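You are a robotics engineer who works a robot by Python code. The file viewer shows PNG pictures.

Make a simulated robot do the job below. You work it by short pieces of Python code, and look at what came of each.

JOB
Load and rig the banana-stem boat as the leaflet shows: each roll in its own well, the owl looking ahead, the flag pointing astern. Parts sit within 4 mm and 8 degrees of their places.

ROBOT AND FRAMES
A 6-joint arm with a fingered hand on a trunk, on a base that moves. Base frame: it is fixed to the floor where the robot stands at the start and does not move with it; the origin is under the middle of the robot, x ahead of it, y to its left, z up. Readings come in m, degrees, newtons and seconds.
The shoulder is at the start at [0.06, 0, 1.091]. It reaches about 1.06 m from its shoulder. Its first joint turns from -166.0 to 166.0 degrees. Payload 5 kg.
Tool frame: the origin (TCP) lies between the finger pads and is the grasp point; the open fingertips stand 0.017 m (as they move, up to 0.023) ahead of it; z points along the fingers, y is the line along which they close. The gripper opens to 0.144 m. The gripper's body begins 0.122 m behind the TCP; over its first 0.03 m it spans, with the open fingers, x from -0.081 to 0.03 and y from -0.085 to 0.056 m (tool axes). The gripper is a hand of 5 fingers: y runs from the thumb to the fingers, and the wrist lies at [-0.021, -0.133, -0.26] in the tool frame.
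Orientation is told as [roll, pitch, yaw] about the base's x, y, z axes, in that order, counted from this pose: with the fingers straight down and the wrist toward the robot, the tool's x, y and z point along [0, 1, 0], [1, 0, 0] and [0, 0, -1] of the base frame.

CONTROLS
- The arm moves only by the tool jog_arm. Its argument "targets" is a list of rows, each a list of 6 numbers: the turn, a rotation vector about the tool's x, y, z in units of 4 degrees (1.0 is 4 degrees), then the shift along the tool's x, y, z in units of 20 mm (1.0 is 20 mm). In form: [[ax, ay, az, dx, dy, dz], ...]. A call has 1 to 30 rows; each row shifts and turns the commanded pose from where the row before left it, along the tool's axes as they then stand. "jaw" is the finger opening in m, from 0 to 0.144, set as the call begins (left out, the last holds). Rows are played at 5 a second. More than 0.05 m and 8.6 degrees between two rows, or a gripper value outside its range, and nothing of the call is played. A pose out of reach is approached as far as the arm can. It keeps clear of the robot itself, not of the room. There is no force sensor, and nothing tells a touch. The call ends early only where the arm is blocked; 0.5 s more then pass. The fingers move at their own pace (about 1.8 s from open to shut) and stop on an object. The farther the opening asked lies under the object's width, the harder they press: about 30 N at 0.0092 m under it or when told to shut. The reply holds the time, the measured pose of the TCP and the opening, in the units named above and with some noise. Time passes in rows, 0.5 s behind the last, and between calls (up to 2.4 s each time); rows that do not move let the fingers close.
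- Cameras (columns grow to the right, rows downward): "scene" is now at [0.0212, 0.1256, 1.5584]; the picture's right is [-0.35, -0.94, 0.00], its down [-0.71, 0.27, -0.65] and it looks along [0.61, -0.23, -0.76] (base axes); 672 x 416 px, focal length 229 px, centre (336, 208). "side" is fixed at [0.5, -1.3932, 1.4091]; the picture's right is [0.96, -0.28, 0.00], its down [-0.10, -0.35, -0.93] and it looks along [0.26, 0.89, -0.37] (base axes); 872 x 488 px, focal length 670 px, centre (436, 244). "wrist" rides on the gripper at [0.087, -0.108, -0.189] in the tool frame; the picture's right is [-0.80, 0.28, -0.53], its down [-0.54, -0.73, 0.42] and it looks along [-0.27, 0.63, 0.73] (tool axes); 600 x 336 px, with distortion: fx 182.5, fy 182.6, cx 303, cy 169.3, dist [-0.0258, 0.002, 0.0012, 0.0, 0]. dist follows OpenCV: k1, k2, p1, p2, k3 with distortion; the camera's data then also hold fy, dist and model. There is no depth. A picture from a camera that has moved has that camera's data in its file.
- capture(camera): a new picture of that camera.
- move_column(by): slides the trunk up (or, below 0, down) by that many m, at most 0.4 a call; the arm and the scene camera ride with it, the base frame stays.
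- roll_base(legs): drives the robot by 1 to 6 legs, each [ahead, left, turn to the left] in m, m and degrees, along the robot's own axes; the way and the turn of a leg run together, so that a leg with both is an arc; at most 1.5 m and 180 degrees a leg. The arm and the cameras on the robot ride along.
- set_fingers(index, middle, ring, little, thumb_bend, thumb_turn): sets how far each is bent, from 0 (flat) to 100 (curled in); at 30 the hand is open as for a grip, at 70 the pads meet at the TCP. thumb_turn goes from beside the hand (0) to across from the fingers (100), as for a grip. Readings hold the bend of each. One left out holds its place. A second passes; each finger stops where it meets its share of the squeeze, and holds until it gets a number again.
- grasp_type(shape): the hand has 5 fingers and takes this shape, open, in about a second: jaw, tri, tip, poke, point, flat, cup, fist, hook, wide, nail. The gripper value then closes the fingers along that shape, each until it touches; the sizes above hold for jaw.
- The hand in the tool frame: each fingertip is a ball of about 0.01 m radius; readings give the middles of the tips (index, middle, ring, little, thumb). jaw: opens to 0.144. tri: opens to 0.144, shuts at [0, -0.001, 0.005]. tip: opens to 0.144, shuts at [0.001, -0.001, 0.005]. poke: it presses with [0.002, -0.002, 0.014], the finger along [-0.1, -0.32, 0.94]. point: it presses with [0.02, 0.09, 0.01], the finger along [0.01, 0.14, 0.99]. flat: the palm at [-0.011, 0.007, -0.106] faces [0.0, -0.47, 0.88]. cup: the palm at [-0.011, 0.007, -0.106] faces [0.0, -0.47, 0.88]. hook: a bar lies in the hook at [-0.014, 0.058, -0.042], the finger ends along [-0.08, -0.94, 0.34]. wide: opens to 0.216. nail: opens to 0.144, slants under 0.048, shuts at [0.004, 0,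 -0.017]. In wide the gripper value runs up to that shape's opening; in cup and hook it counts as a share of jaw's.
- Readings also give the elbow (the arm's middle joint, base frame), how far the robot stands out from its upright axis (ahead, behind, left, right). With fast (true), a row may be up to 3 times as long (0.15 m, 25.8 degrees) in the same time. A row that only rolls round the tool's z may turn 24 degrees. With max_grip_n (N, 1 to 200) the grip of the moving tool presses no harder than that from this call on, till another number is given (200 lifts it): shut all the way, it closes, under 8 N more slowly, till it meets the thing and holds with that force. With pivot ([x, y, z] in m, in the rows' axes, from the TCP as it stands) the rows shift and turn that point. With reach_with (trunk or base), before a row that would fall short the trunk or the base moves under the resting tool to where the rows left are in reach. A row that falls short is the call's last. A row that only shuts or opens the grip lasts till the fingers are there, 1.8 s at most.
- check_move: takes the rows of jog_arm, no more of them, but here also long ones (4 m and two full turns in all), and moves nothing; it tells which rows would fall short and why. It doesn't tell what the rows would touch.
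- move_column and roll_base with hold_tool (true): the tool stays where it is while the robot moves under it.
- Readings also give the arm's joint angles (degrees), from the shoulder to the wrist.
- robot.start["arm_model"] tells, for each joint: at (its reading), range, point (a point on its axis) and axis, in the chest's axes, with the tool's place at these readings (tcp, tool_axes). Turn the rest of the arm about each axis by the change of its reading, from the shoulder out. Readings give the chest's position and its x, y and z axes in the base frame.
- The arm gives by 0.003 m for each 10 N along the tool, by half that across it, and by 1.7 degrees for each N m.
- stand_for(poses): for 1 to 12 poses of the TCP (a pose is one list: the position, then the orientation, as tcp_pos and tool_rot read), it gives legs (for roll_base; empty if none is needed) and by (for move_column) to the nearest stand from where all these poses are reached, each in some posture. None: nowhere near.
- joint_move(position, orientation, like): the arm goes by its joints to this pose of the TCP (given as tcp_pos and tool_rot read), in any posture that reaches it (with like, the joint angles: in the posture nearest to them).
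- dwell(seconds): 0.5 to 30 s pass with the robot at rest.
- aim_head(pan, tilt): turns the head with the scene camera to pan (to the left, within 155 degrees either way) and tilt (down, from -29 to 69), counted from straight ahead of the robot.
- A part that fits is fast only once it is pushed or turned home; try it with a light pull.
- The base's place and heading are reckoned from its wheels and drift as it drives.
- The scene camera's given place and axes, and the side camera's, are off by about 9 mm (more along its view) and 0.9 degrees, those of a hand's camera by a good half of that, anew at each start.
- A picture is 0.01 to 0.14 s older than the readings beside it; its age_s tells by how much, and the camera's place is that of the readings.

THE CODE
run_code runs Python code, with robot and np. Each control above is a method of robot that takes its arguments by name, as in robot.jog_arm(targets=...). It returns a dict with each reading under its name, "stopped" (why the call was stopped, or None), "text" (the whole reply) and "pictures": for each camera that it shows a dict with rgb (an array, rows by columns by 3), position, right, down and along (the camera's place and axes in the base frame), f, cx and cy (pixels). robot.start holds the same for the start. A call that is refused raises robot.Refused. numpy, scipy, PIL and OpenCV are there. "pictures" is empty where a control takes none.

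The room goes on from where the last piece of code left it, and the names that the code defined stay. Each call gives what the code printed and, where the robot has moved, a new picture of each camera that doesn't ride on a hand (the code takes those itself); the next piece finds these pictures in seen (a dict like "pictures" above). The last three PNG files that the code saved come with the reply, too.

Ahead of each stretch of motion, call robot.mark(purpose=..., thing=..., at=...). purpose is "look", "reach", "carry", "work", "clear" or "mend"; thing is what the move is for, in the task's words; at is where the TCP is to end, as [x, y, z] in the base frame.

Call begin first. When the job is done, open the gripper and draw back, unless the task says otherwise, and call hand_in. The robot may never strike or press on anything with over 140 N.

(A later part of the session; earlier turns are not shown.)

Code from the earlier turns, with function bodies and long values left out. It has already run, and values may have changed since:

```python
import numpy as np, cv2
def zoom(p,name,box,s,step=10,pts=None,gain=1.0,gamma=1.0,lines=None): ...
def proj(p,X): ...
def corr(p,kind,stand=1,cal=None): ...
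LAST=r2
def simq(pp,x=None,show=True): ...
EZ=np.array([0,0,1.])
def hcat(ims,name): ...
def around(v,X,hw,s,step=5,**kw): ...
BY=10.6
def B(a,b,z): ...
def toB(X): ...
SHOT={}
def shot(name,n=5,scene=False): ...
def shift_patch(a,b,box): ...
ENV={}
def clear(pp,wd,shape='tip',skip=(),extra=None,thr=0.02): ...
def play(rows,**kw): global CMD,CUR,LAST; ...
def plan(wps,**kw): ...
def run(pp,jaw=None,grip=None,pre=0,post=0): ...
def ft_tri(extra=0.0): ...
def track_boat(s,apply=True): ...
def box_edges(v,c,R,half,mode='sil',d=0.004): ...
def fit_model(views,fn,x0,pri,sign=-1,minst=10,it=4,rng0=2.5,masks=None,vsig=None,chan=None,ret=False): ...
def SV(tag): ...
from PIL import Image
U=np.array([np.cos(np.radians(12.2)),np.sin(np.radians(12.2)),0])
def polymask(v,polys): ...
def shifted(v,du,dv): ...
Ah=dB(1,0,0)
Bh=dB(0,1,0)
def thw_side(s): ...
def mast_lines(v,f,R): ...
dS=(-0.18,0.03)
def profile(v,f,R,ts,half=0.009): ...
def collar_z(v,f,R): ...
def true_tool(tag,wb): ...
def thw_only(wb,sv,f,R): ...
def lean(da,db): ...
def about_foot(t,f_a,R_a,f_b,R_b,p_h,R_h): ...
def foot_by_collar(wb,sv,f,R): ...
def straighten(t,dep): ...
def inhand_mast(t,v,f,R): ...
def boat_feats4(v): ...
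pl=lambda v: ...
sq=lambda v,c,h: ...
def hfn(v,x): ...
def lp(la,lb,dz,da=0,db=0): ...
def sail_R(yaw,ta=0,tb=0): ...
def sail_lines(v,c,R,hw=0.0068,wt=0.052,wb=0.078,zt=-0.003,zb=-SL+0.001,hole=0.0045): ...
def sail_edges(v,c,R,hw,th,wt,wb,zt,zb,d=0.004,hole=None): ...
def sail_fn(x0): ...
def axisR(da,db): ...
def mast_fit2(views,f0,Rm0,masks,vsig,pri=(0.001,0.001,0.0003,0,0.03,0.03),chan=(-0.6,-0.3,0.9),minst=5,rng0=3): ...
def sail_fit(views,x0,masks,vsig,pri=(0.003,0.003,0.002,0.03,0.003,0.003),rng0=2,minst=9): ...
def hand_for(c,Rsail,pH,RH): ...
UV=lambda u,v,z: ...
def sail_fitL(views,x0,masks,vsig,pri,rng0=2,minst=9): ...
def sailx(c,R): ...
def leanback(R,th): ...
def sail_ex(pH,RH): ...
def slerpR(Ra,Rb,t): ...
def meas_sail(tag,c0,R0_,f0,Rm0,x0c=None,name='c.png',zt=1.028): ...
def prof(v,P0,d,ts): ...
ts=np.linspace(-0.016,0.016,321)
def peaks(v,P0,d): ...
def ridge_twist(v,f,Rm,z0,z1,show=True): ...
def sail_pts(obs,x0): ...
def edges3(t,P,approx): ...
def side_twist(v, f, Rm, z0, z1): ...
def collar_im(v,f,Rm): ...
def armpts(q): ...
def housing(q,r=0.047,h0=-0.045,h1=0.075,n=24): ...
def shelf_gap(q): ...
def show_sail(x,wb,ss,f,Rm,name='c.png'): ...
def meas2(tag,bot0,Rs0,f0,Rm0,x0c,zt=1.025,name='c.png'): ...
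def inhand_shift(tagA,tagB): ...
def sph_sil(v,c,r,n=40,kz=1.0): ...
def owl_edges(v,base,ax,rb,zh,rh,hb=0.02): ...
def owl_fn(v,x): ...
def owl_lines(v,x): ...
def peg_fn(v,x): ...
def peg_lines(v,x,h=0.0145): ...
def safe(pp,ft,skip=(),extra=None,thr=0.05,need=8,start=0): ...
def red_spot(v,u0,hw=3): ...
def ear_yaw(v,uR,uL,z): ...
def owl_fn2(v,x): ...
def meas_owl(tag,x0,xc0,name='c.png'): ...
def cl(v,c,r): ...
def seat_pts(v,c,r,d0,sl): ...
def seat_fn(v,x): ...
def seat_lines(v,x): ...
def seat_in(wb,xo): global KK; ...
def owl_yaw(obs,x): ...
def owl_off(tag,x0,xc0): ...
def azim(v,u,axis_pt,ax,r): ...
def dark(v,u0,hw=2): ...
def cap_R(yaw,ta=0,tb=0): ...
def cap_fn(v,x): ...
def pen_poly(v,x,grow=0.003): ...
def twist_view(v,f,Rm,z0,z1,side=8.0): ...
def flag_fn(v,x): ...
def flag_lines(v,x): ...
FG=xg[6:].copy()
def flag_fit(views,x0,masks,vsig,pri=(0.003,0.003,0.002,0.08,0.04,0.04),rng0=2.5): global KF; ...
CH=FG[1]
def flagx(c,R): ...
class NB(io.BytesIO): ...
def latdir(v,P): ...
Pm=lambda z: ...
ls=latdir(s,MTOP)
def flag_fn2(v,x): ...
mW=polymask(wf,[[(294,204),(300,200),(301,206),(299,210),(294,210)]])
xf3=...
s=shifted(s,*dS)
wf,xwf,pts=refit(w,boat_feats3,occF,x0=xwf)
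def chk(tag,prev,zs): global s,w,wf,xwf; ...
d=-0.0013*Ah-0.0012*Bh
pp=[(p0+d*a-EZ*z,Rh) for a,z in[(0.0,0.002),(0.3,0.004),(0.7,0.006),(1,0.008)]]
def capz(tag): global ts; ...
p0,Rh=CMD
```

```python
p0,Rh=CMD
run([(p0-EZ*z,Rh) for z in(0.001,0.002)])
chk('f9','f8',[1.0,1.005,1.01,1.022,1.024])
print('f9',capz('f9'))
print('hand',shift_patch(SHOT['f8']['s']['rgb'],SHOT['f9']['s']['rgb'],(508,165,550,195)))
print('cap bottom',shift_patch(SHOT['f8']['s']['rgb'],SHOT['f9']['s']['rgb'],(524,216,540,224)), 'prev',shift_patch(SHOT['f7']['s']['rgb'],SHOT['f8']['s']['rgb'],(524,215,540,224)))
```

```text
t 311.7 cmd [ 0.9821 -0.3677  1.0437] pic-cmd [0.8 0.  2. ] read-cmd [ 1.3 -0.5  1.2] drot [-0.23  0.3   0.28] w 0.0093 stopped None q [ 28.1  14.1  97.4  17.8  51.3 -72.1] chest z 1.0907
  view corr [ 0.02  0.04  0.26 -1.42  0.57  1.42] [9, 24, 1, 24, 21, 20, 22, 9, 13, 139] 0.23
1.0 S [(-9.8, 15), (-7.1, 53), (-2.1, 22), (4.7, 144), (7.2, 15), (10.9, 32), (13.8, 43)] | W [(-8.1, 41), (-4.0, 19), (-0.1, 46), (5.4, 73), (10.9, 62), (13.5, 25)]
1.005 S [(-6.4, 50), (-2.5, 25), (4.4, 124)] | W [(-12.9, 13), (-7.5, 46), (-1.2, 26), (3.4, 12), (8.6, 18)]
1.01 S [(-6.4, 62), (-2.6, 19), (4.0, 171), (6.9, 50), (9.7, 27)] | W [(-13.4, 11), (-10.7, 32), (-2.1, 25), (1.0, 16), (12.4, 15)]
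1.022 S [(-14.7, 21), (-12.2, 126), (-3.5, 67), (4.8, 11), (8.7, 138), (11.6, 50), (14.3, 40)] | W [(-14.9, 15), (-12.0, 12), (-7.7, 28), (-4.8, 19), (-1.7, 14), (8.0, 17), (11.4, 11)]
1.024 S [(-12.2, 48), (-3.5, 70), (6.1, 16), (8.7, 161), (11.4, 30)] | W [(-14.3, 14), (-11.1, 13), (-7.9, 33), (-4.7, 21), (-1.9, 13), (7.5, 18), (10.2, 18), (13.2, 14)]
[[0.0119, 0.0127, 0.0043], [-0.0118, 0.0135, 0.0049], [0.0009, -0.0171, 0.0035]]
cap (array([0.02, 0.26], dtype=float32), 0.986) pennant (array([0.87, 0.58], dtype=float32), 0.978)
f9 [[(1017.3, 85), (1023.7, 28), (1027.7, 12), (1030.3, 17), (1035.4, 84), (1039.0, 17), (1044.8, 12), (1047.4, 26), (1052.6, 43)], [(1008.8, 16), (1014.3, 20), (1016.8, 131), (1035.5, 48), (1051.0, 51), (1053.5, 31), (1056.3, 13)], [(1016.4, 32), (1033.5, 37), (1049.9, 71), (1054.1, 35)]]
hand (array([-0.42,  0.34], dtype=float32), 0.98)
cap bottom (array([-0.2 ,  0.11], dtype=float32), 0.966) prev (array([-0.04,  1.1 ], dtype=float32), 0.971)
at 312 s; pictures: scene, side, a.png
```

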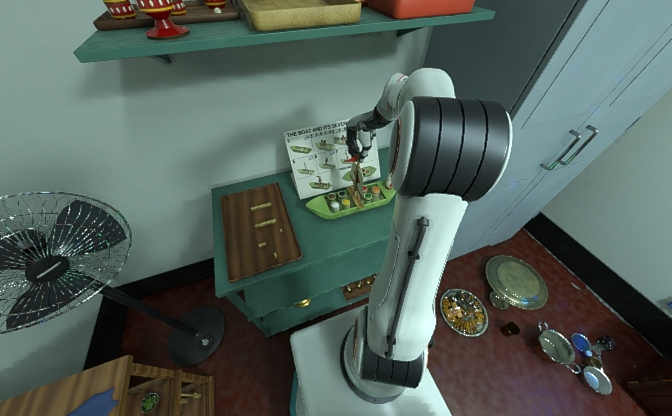

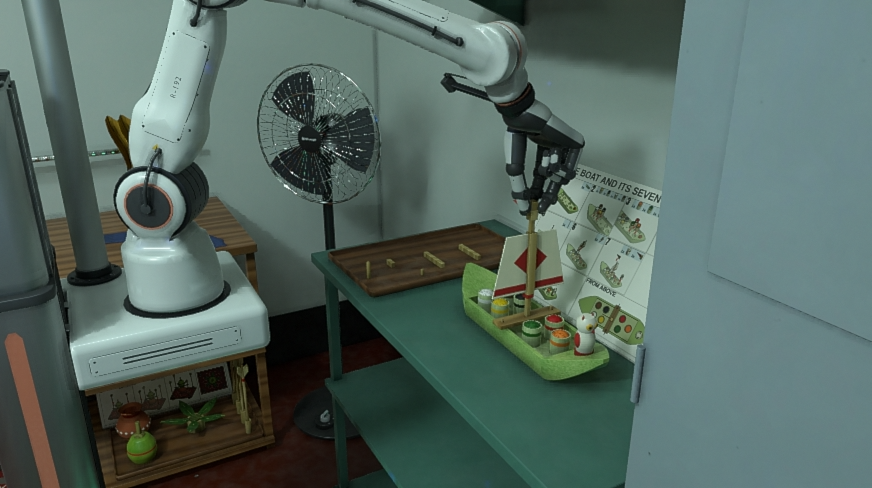

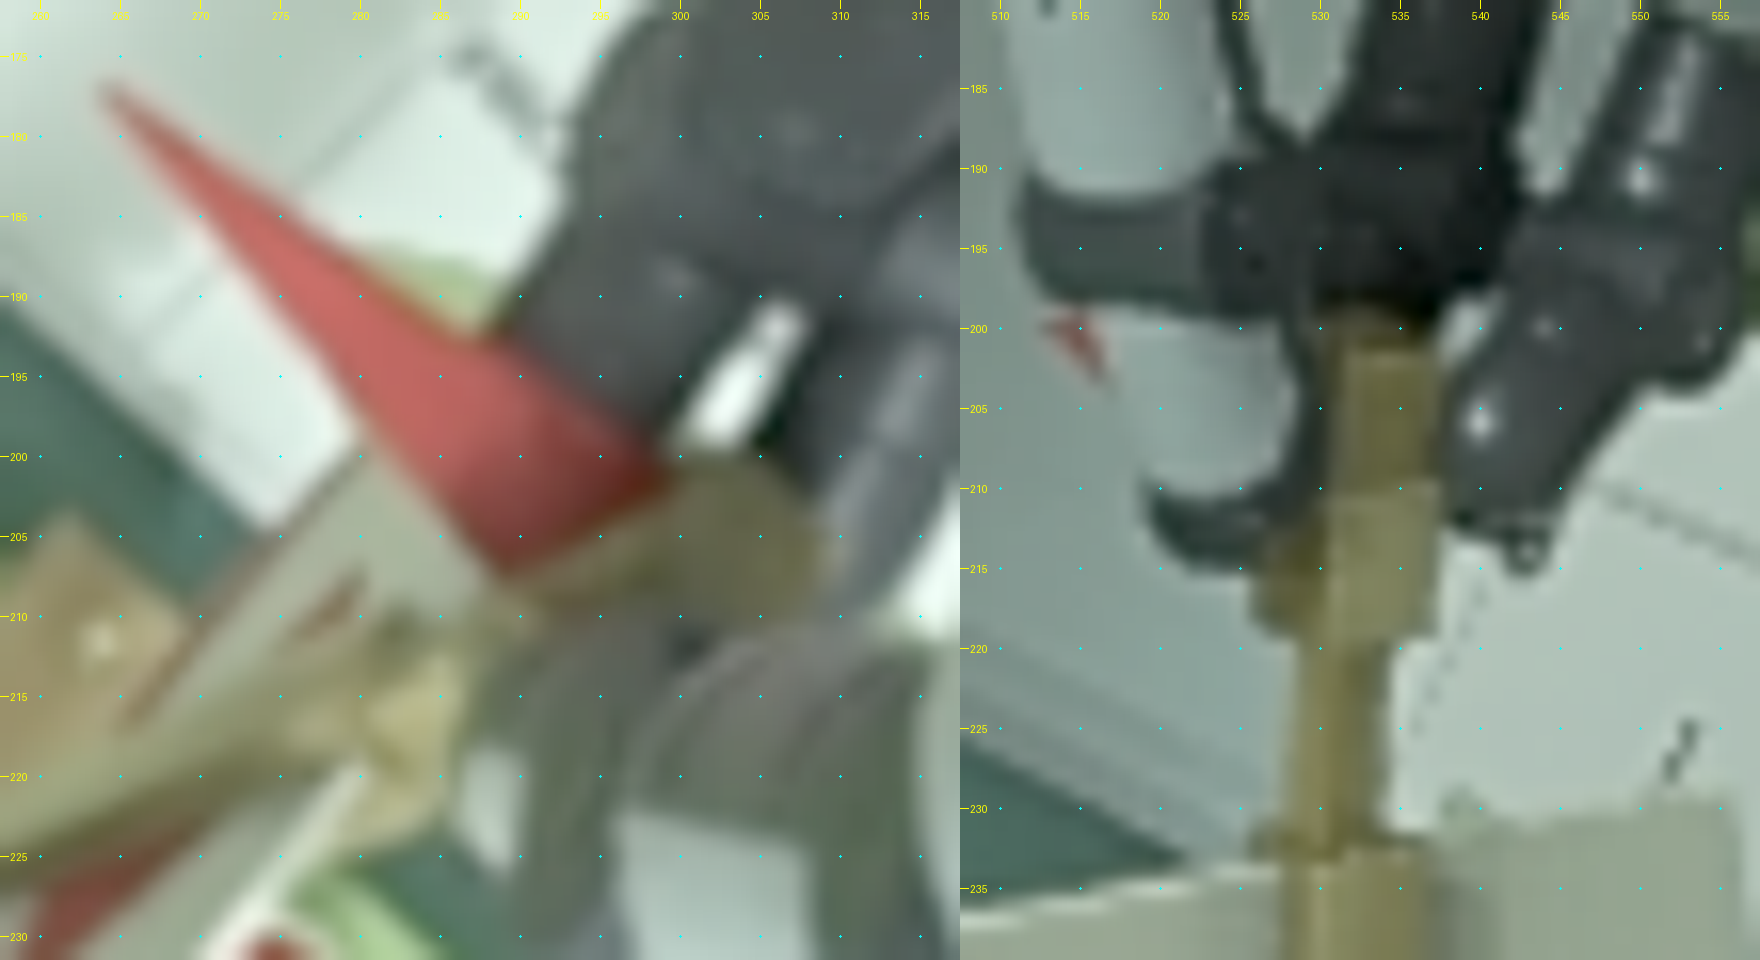

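```python
mS=polymask(s,[[(519,150),(570,150),(570,213),(534,213),(530,216),(519,216)]])
xi=xf3.copy();xi[:3]=B(0.0005,0.0,1.0505);xi[3]-=np.radians(1.2)
xf9,sh=fit_model([wf,s],flag_fn2,xi,[0.003,0.003,0.002,0.08,0.03,0.03,0],sign=0,minst=7,it=6,rng0=1.5,masks=[mW,mS],vsig=[0.0003,0.0003])
cF=xf9[:3];RF=cap_R(*xf9[3:6]);bot=cF-RF[:,2]*CH
print('yaw rel',np.degrees(xf9[3])-BY-90,'tilt a,b',np.degrees([RF[:,2]@Ah,RF[:,2]@Bh]),'top',toB(cF)*1000,'bot',toB(bot)*1000)
print(np.array(LAST['fingertips']))
```

```text
fit [ 0.9826 -0.3682  1.0496  1.8138  0.048  -0.0275  0.0067] sd [0.0004 0.0004 0.0004 0.0104 0.0116 0.013 ] n [71, 56] res 0.15 view shifts [[-0.3, 0.1, -0.2], [0.3, -0.1, 0.2]]
yaw rel 3.3895930057862387 tilt a,b [ 2.4175 -2.0502] top [   0.354    -0.5479 1049.639 ] bot [  -1.0435    0.6383 1016.5575]
[[ 0.0119  0.0127  0.0043]
 [-0.0118  0.0135  0.0049]
 [-0.0364 -0.0062 -0.0935]
 [-0.0533 -0.0074 -0.1001]
 [ 0.0009 -0.0171  0.0035]]
at 312 s; pictures: none, as the robot has not moved
```

```python
from scipy.spatial import cKDTree
print(list(ENV))
g=np.array([[a,b,c] for a in np.linspace(-0.0073,0.06,28) for b in(-0.0073,0,0.0073) for c in np.linspace(-0.033,0,12) if a<0.008 or (b==0 and abs(c+0.0138)<0.0145*(0.06-a)/0.053+0.001)])
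ENV['flag']=cKDTree(cF+g@RF.T)
p0,Rh=CMD
pA=p0+EZ*0.062;pE=pA-U*0.24+EZ*0.03
pp=plan([(pA,Rh),(pE,Rh)],vmax=0.035,blend=0.015,v0=0.3)
ftO=ft_tri(0.026)
print(len(pp));
for i,(p,R) in enumerate(pp):print(i,((p-p0)@U*1000).round(0),((p-p0)[2]*1000).round(0),clear([(p,R)],ftO,'tri',thr=0.04))
qq=simq(pp);print([shelf_gap(x[:6]) for x in qq])
```

```text
['boat', 'leaflet', 'table', 'tray', 'sail', 'mast', 'owl', 'flag', 'wall', 'shelf', 'in_brown', 'in_black', 'in_yellow', 'in_white', 'in_red', 'in_orange', 'in_green', 'thwart']
11
0 0.0 15.0 {'mast': (24.5, 'tip0', 0), 'flag': (16.1, 'tip0', 0)}
1 0.0 41.0 {'flag': (27.4, 'tip0', 0)}
2 -12.0 63.0 {}
3 -46.0 68.0 {}
4 -80.0 72.0 {}
5 -114.0 76.0 {}
6 -148.0 80.0 {}
7 -180.0 85.0 {}
8 -207.0 88.0 {}
9 -227.0 90.0 {}
10 -240.0 92.0 {}
rows 11 q end [ 49. -19. 120.  13.  75. -93.] min [ 28. -19.  94.  13.  53. -93.] max [ 49.  14. 120.  17.  75. -70.] err 0.0 sv 10.0 step 5.2
[87.2, 72.5, 74.5, 106.6, 140.1, 174.0, 208.8, 242.7, 270.4, 291.6, 305.9]
at 312 s; pictures: none, as the robot has not moved
```

```python
pp=[(p0+EZ*0.005,Rh)]+pp
robot.mark(purpose='clear',thing='flag',at=[float(x) for x in pE])
r=run(pp,jaw=0.05,pre=3)
w,s=shot('end',n=12,scene=True);s=shifted(s,*dS)
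track_boat(SHOT['end']['s'],apply=False)
zoom(s,'a.png',(450,180,630,390),6,step=0)
Image.fromarray(w['rgb']).resize((1800,1008),Image.BICUBIC).save('b.png')
```

```text
t 316.9 cmd [ 0.7475 -0.4184  1.1357] pic-cmd [-0.1 -0.5 -0.3] read-cmd [-1.  -0.6 -0.5] drot [ 0.15  0.02 -0.05] w 0.05 stopped None q [ 48.7 -19.2 120.   12.9  74.9 -92.9] chest z 1.0924
boat moved (mm, mm, deg) [ 0.6   2.24 -0.25] res 0.61
at 317 s; pictures: scene, side, a.png, b.png
```

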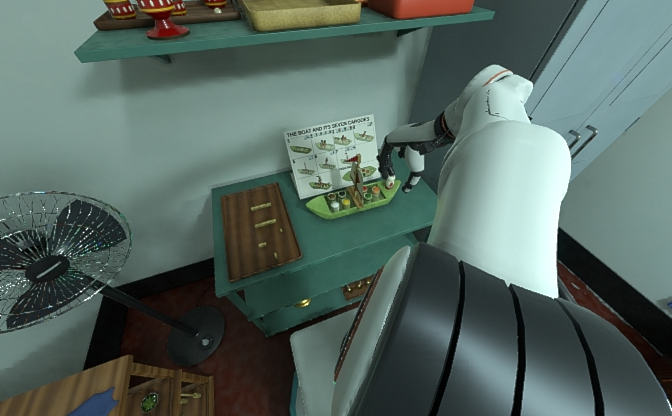

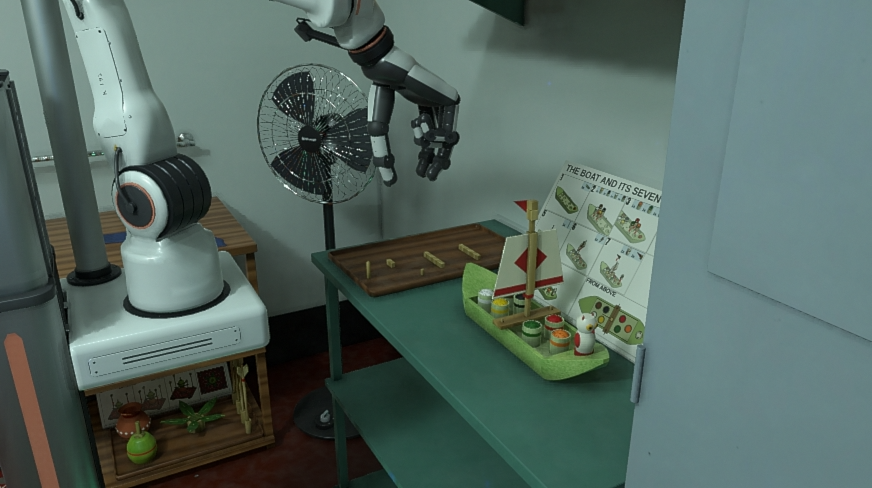

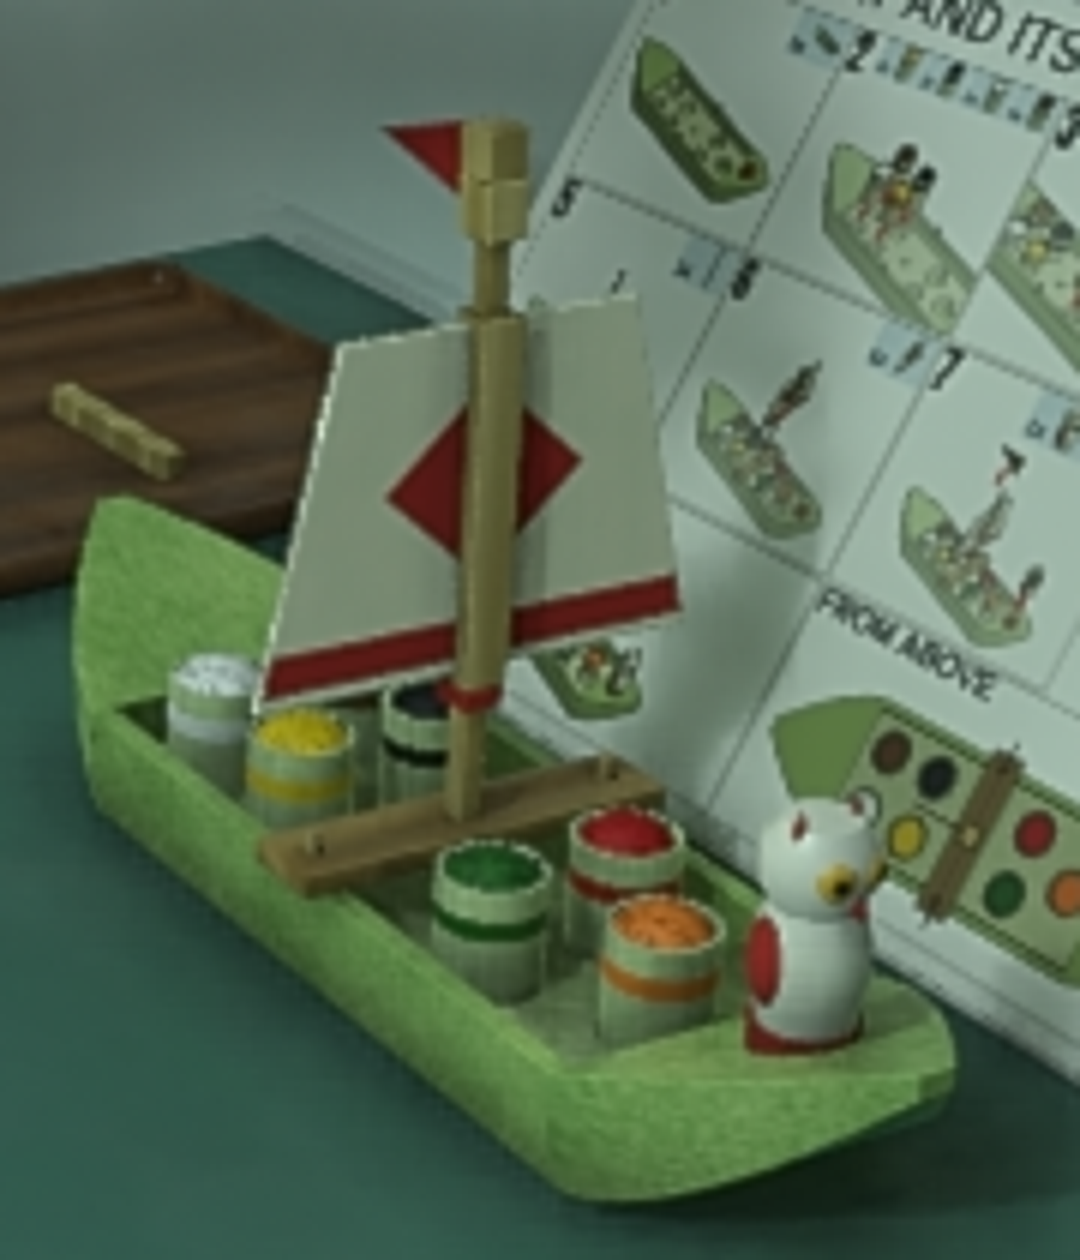

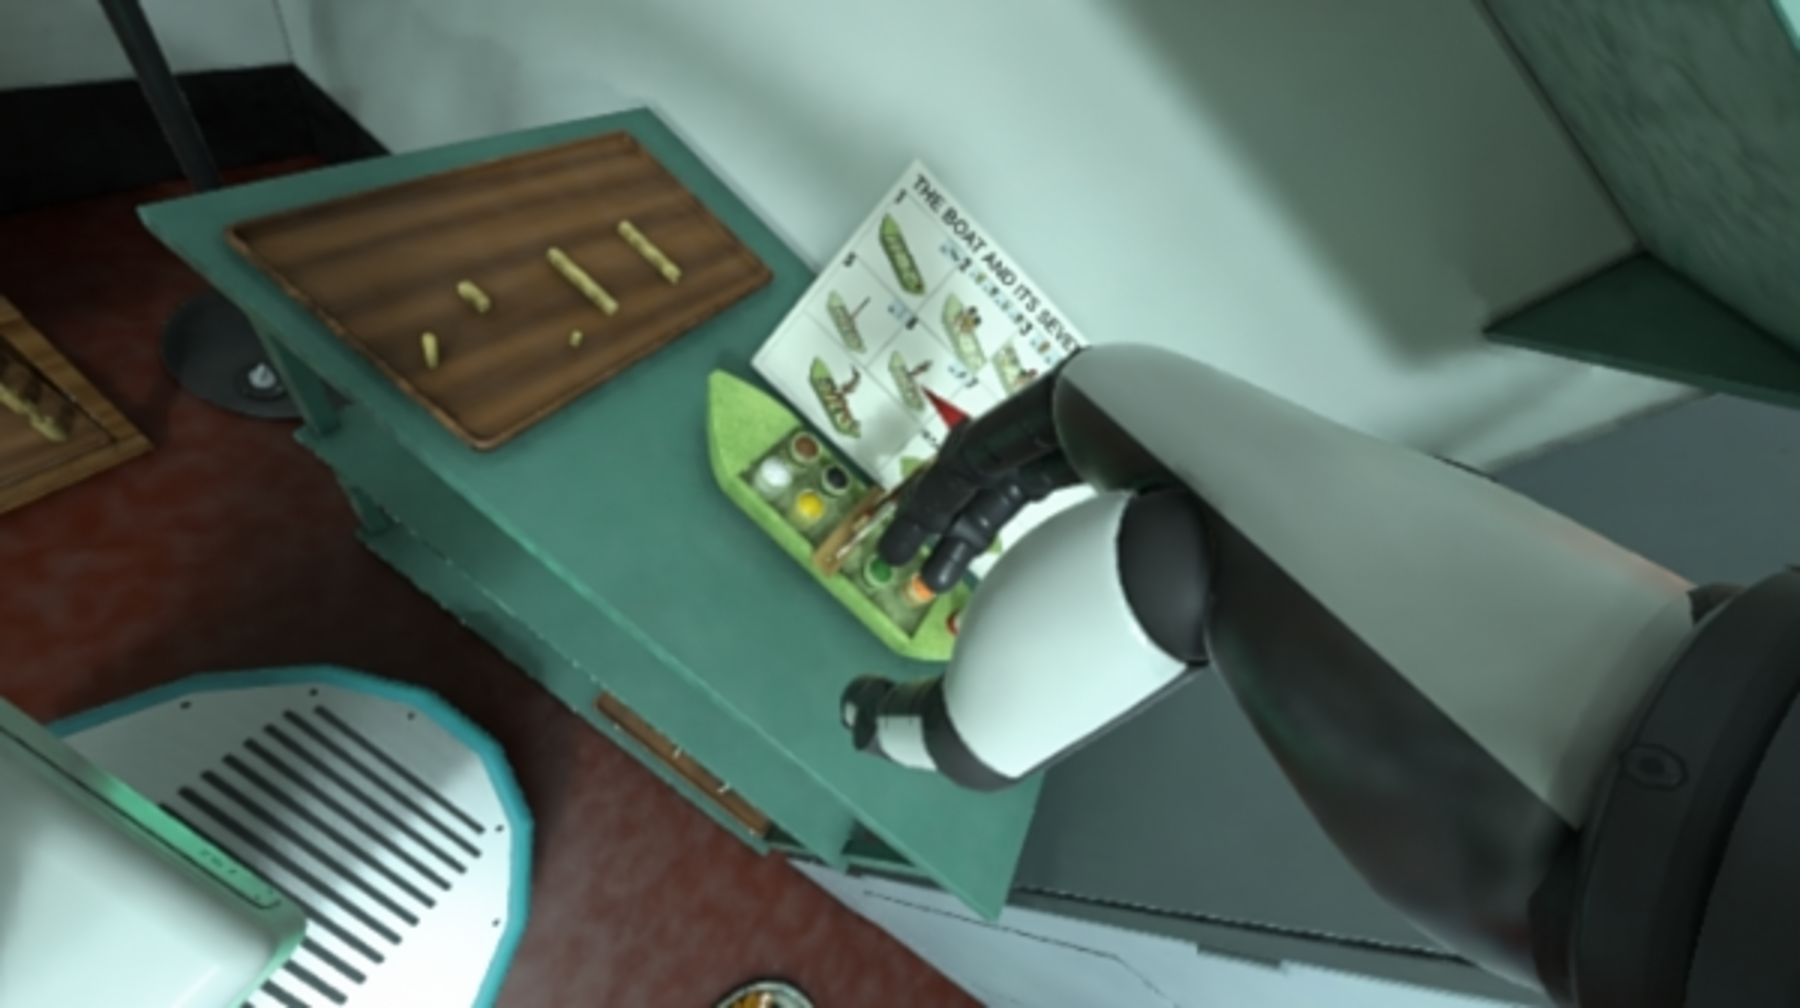

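```python
for z in [0.84,0.85,1.0,1.005,1.01,1.022,1.026,1.03,1.04,1.045]:
    print(z,'S',[(float(a),b) for a,b in peaks(s,Pm(z),ls)])
print(capz('end'))
xi=xf9.copy();xi[:3]=B(0.0005,0.0,1.0505);xi[4:6]=0
def flag_fn3(v,x):
    c=x[:3];R=cap_R(*x[3:6]);hw,h,tx,tz,z0,z1,th=FG;cam=R.T@(v['position']-c)
    Xs=[];Ts=[]
    if v is s:
        X,T=box_edges(v,c-R[:,2]*(h-0.0085),R,(hw,hw,0.0085),'sil',0.001);k=((X-c)@R)[:,2]<-h+0.012;Xs.append(X[k]);Ts.append(T[k])
    for zr,sg in((z0,1),(z1,-1)):
        a=np.array([hw,0,zr]);b=np.array([tx,0,tz]);t=(b-a)/np.linalg.norm(b-a);out=np.array([-t[2],0,t[0]])*sg
        side=np.sign(cam[1])*(-1 if out@(cam-(a+b)/2)>0 else 1);tt=np.linspace(0.25,0.88,26)
        Xs.append(c+(a+tt[:,None]*(b-a)+[0,side*th,0])@R.T);Ts.append(np.tile(R@t,(26,1)))
    return np.vstack(Xs),np.vstack(Ts)
im2=zoom(s,NB(),(505,190,555,240),18,step=5,gamma=0.7,pts=proj(s,flag_fn3(s,xi)[0]))
im1=around(w,cF,25,18,step=5,gamma=0.7,pts=proj(w,flag_fn3(w,xi)[0]))
hcat([im1,im2],'a.png')
c=corr(SHOT['end']['c'],'scene')
around(c,B(0,0,0.92),55,14,step=10,pts=proj(c,flag_fn3(c,xi)[0])).save('b.png')
```

```text
0.84 S [(-11.8, 16), (-5.8, 27), (-0.4, 37), (6.6, 14), (9.4, 10)]
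0.85 S [(-13.5, 12), (-9.0, 25), (-5.0, 21), (0.7, 25), (4.6, 22)]
1.0 S [(-9.2, 15), (-5.7, 72), (-0.4, 11), (4.7, 143), (7.2, 18), (11.0, 31), (13.8, 33)]
1.005 S [(-5.9, 65), (-0.6, 22), (4.4, 128), (7.0, 12)]
1.01 S [(-6.0, 65), (-0.9, 27), (4.3, 129), (7.3, 32), (9.8, 23)]
1.022 S [(-12.2, 16), (-8.9, 30), (-4.1, 24), (-1.6, 33), (6.2, 11), (8.8, 84), (12.1, 35)]
1.026 S [(-12.2, 17), (-9.2, 30), (-4.4, 28), (-1.7, 39), (6.0, 10), (9.1, 68)]
1.03 S [(-14.0, 32), (-8.8, 31), (-4.5, 30), (-2.0, 39), (7.7, 19), (10.5, 81)]
1.04 S [(-14.3, 12), (-11.4, 97), (-2.7, 60), (7.7, 46), (14.6, 68)]
1.045 S [(-14.6, 12), (-11.8, 92), (-8.1, 10), (-2.9, 57), (7.4, 59)]
[[(1017.7, 18), (1033.4, 13), (1036.7, 23), (1053.2, 25)], [(1014.3, 20), (1016.8, 89), (1019.3, 15), (1035.5, 76), (1051.8, 36)], [(1012.5, 22), (1016.4, 68), (1019.1, 12), (1035.3, 44), (1053.3, 27)]]
at 317 s; pictures: a.png, b.png
```

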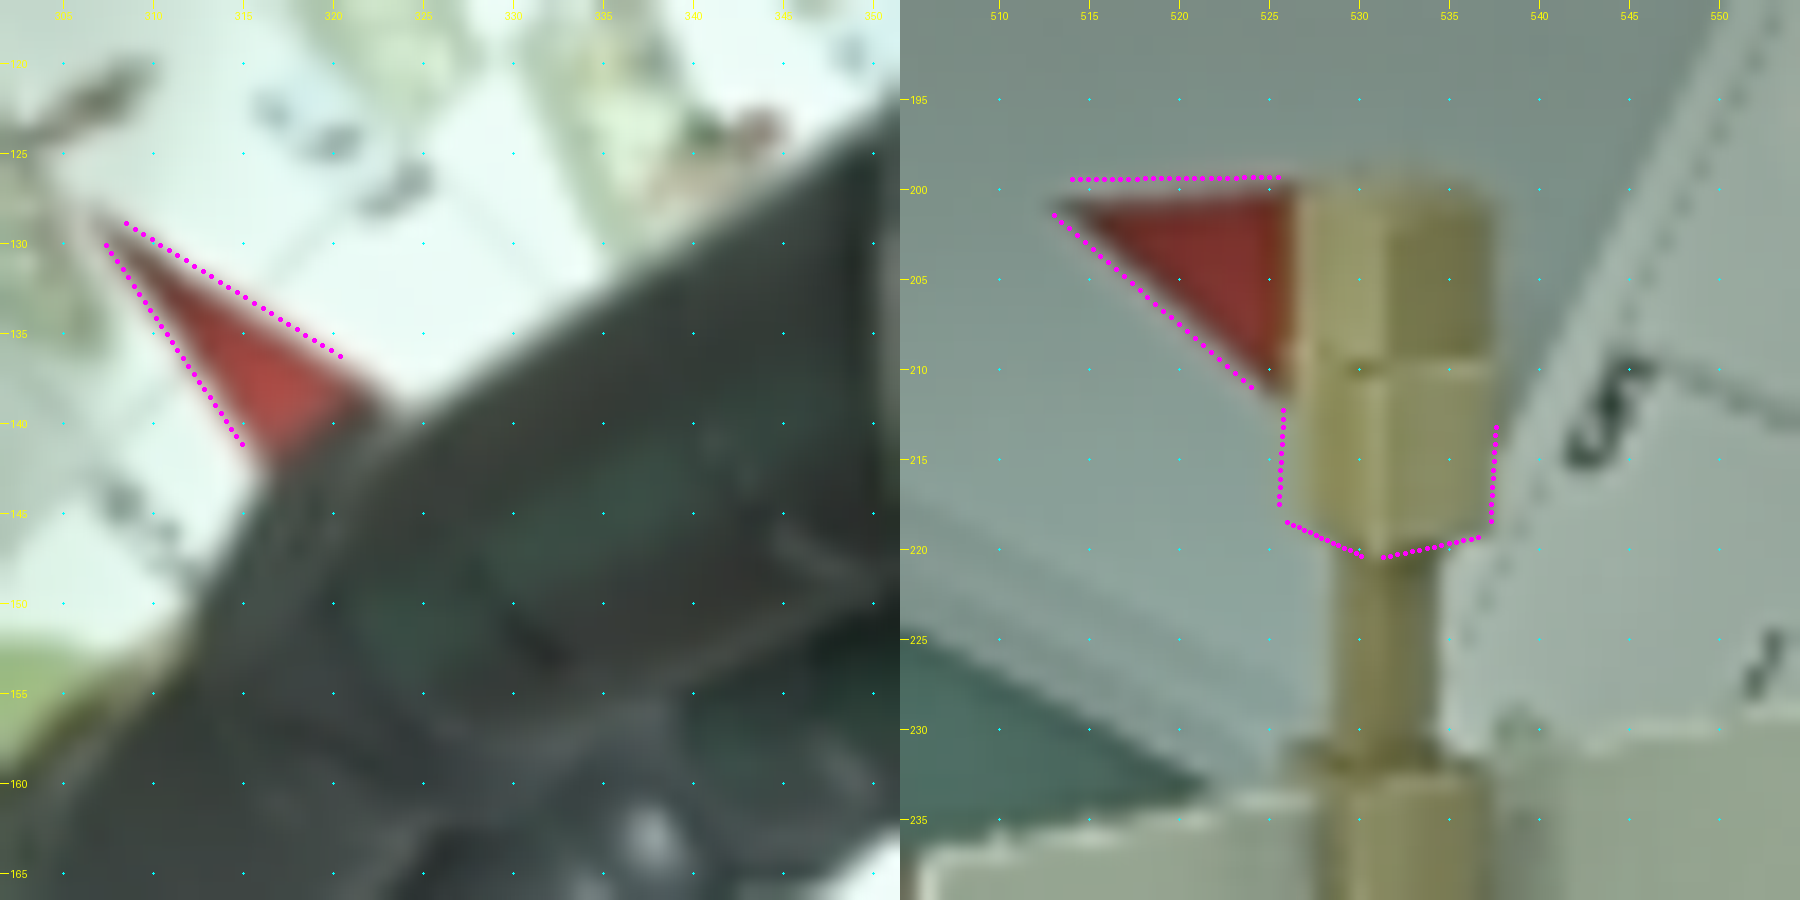

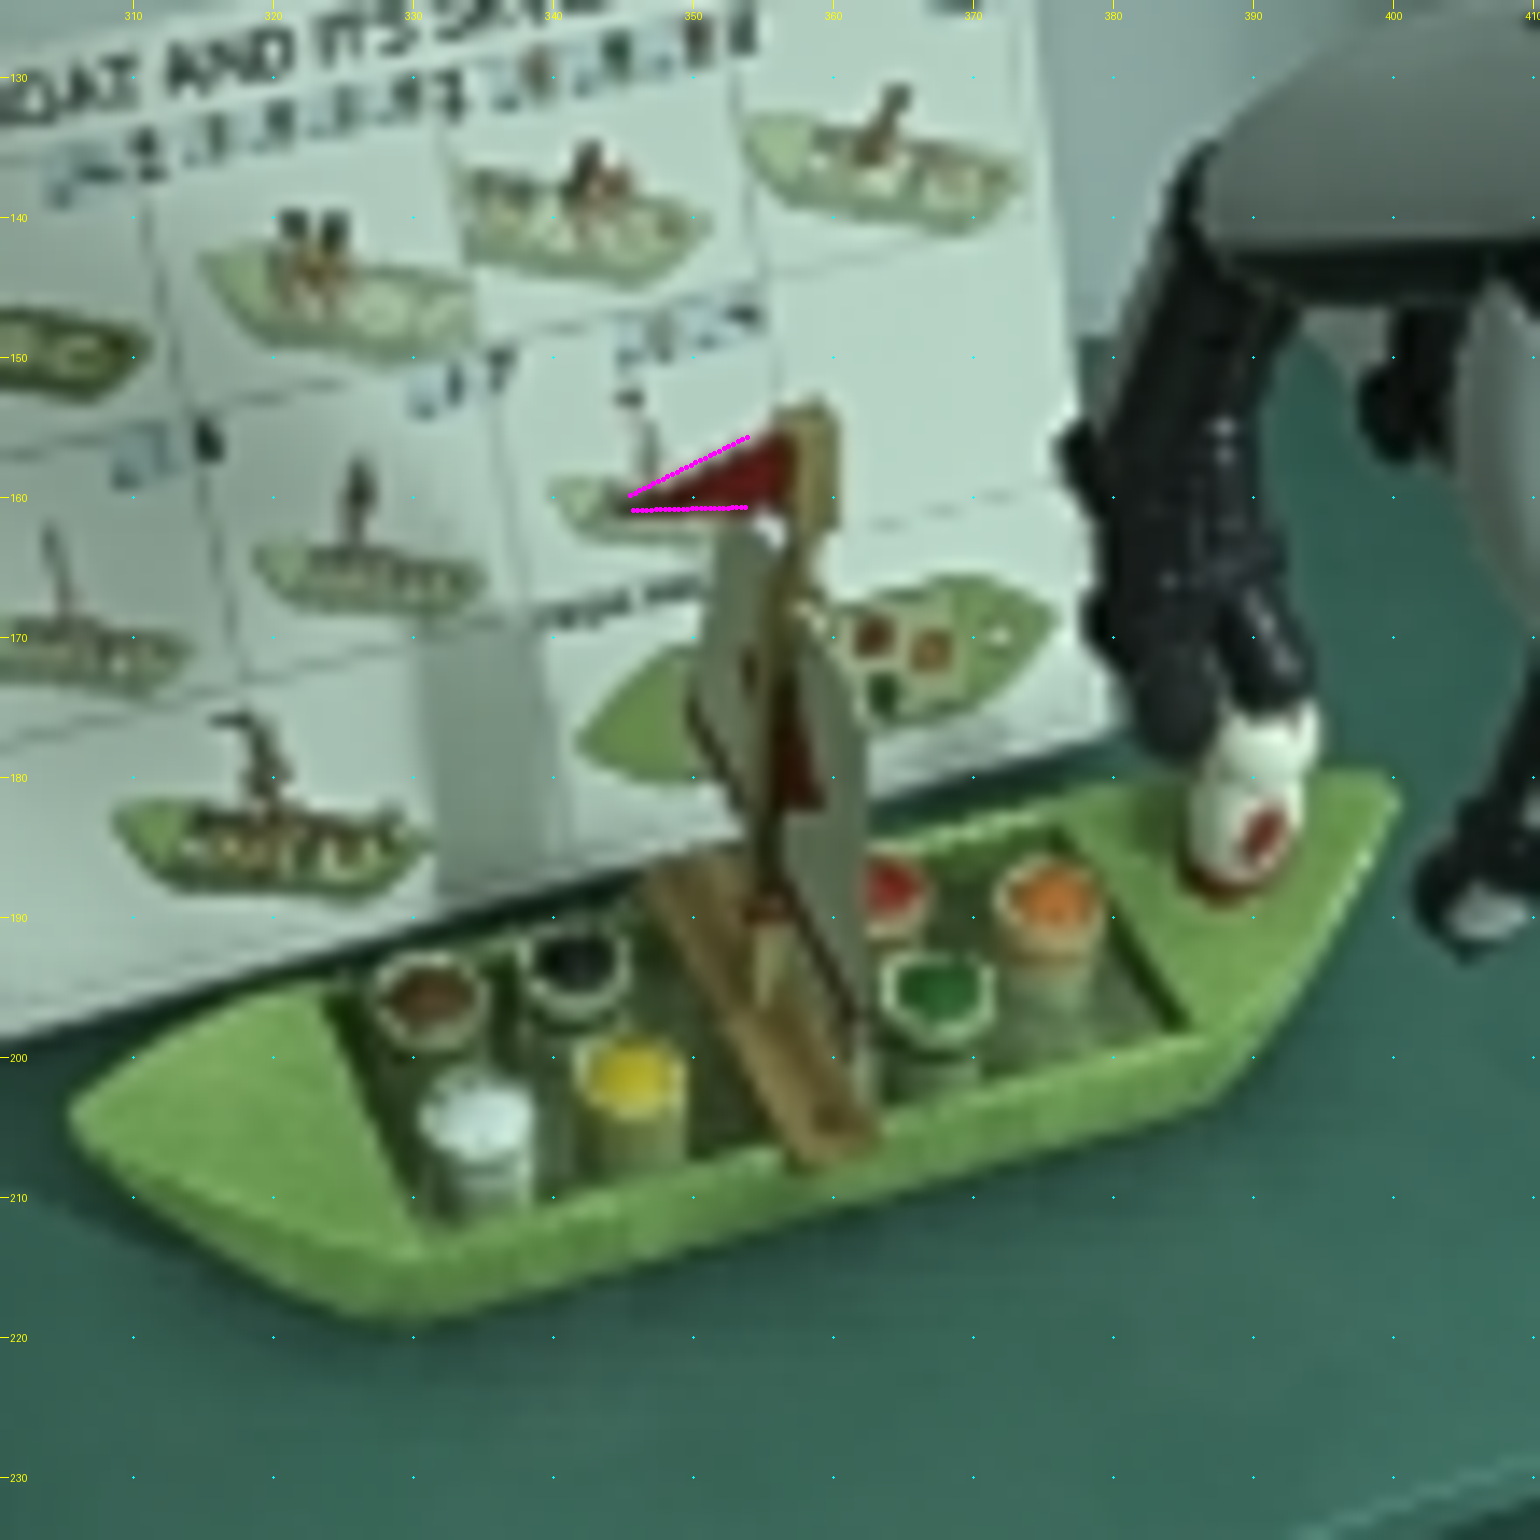

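```python
xe,sh=fit_model([w,s,c],flag_fn3,xi,[0.003,0.003,0.002,0.1,0.05,0.05,0],sign=0,minst=7,it=6,rng0=1.8,masks=[None,None,None],vsig=[0.0015,0.0003,0.002])
cE=xe[:3];RE=cap_R(*xe[3:6]);print('yaw rel',np.degrees(xe[3])-BY-90,'tilt a,b',np.degrees([RE[:,2]@Ah,RE[:,2]@Bh]),'top',toB(cE)*1000,'bot',toB(cE-RE[:,2]*CH)*1000)
a=SHOT['f3b']['s']['rgb'];b=SHOT['end']['s']['rgb']
for n,box in dict(sailL=(492,275,520,302),sailR=(545,225,568,290),owl=(572,310,598,358),thwart=(492,305,562,332),fore=(520,318,573,355),aft=(476,288,510,316)).items():
    print(n,shift_patch(a,b,box))
d=np.abs(a.astype(float)*b[250:380,460:610].mean()/a[250:380,460:610].mean()-b).max(2)
hcat([zoom(np.repeat(np.clip(d*4,0,255)[...,None],3,2).astype(np.uint8),NB(),(450,180,670,390),4,step=0),zoom(s,NB(),(450,180,670,390),4,step=0)],'a.png')
zoom(s,'b.png',(570,280,660,360),14,step=0)
```

```text
fit [ 0.9832 -0.3696  1.0511  1.7492 -0.0553 -0.0139  0.0067] sd [0.0009 0.0013 0.0006 0.0127 0.0105 0.0338] n [52, 104, 50] res 0.08 view shifts [[-0.2, -0.8, -0.4], [0.0, 0.0, 0.1], [-1.3, 0.4, -1.7]]
yaw rel -0.30891981370596966 tilt a,b [-3.2576 -0.2066] top [   1.7799   -0.1397 1051.1071] bot [   3.6637   -0.021  1018.0286]
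sailL (array([-0.09,  0.06], dtype=float32), 0.99)
sailR (array([-0.26,  0.02], dtype=float32), 0.904)
owl (array([-0.01,  0.  ], dtype=float32), 1.0)
thwart (array([-0.01,  0.  ], dtype=float32), 0.991)
fore (array([-0.,  0.], dtype=float32), 0.995)
aft (array([-0.09,  0.02], dtype=float32), 0.991)
at 317 s; pictures: a.png, b.png
```

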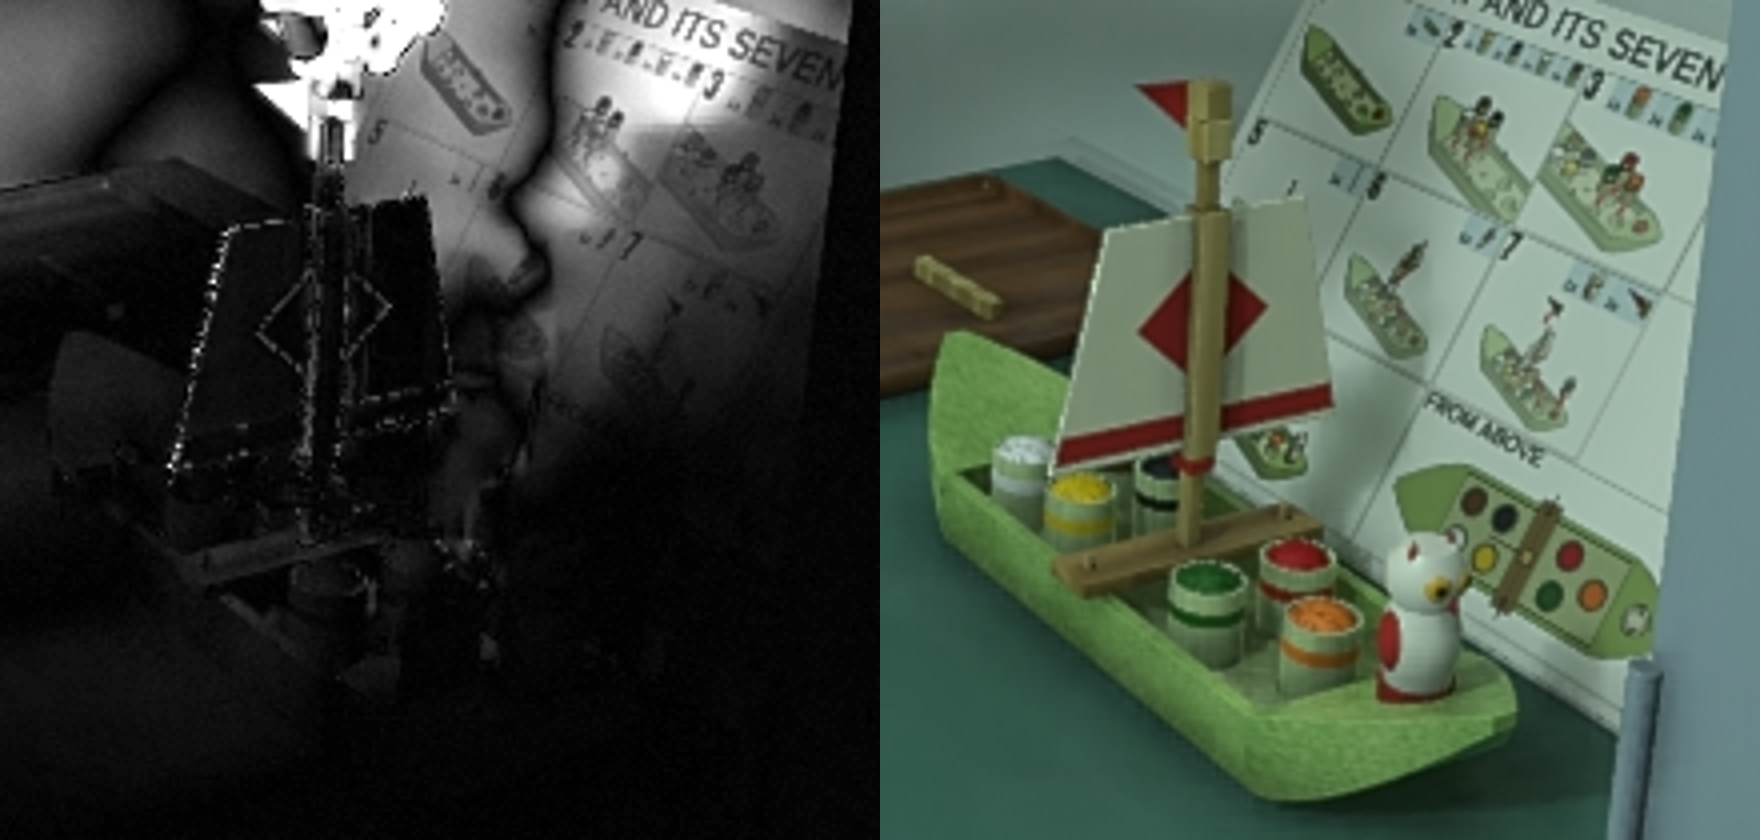

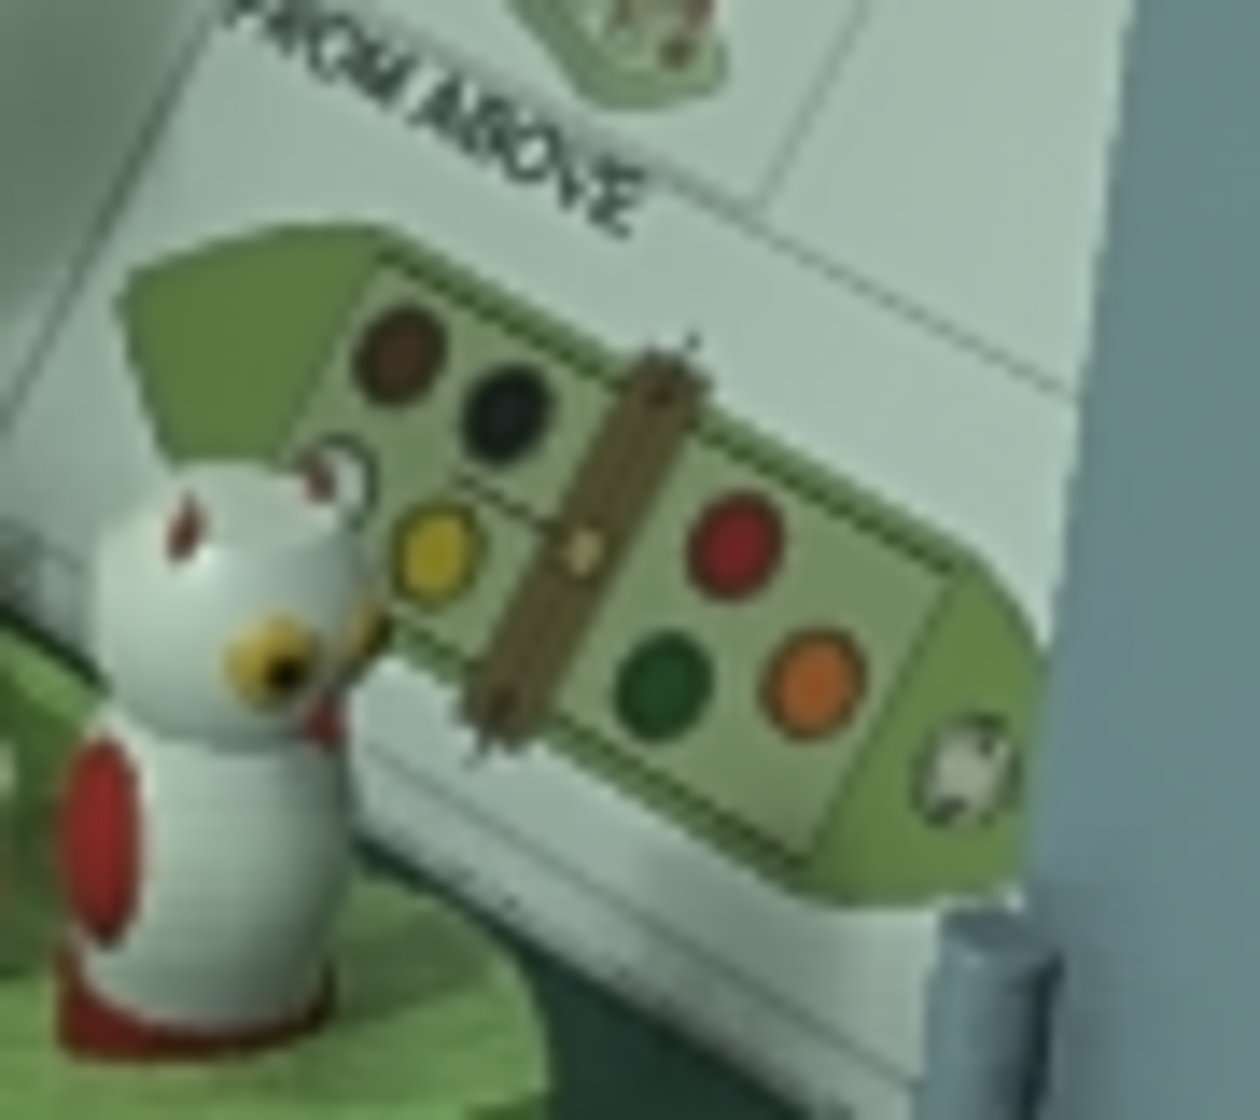

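Request:
hand_in()

```text
Handed in.
```

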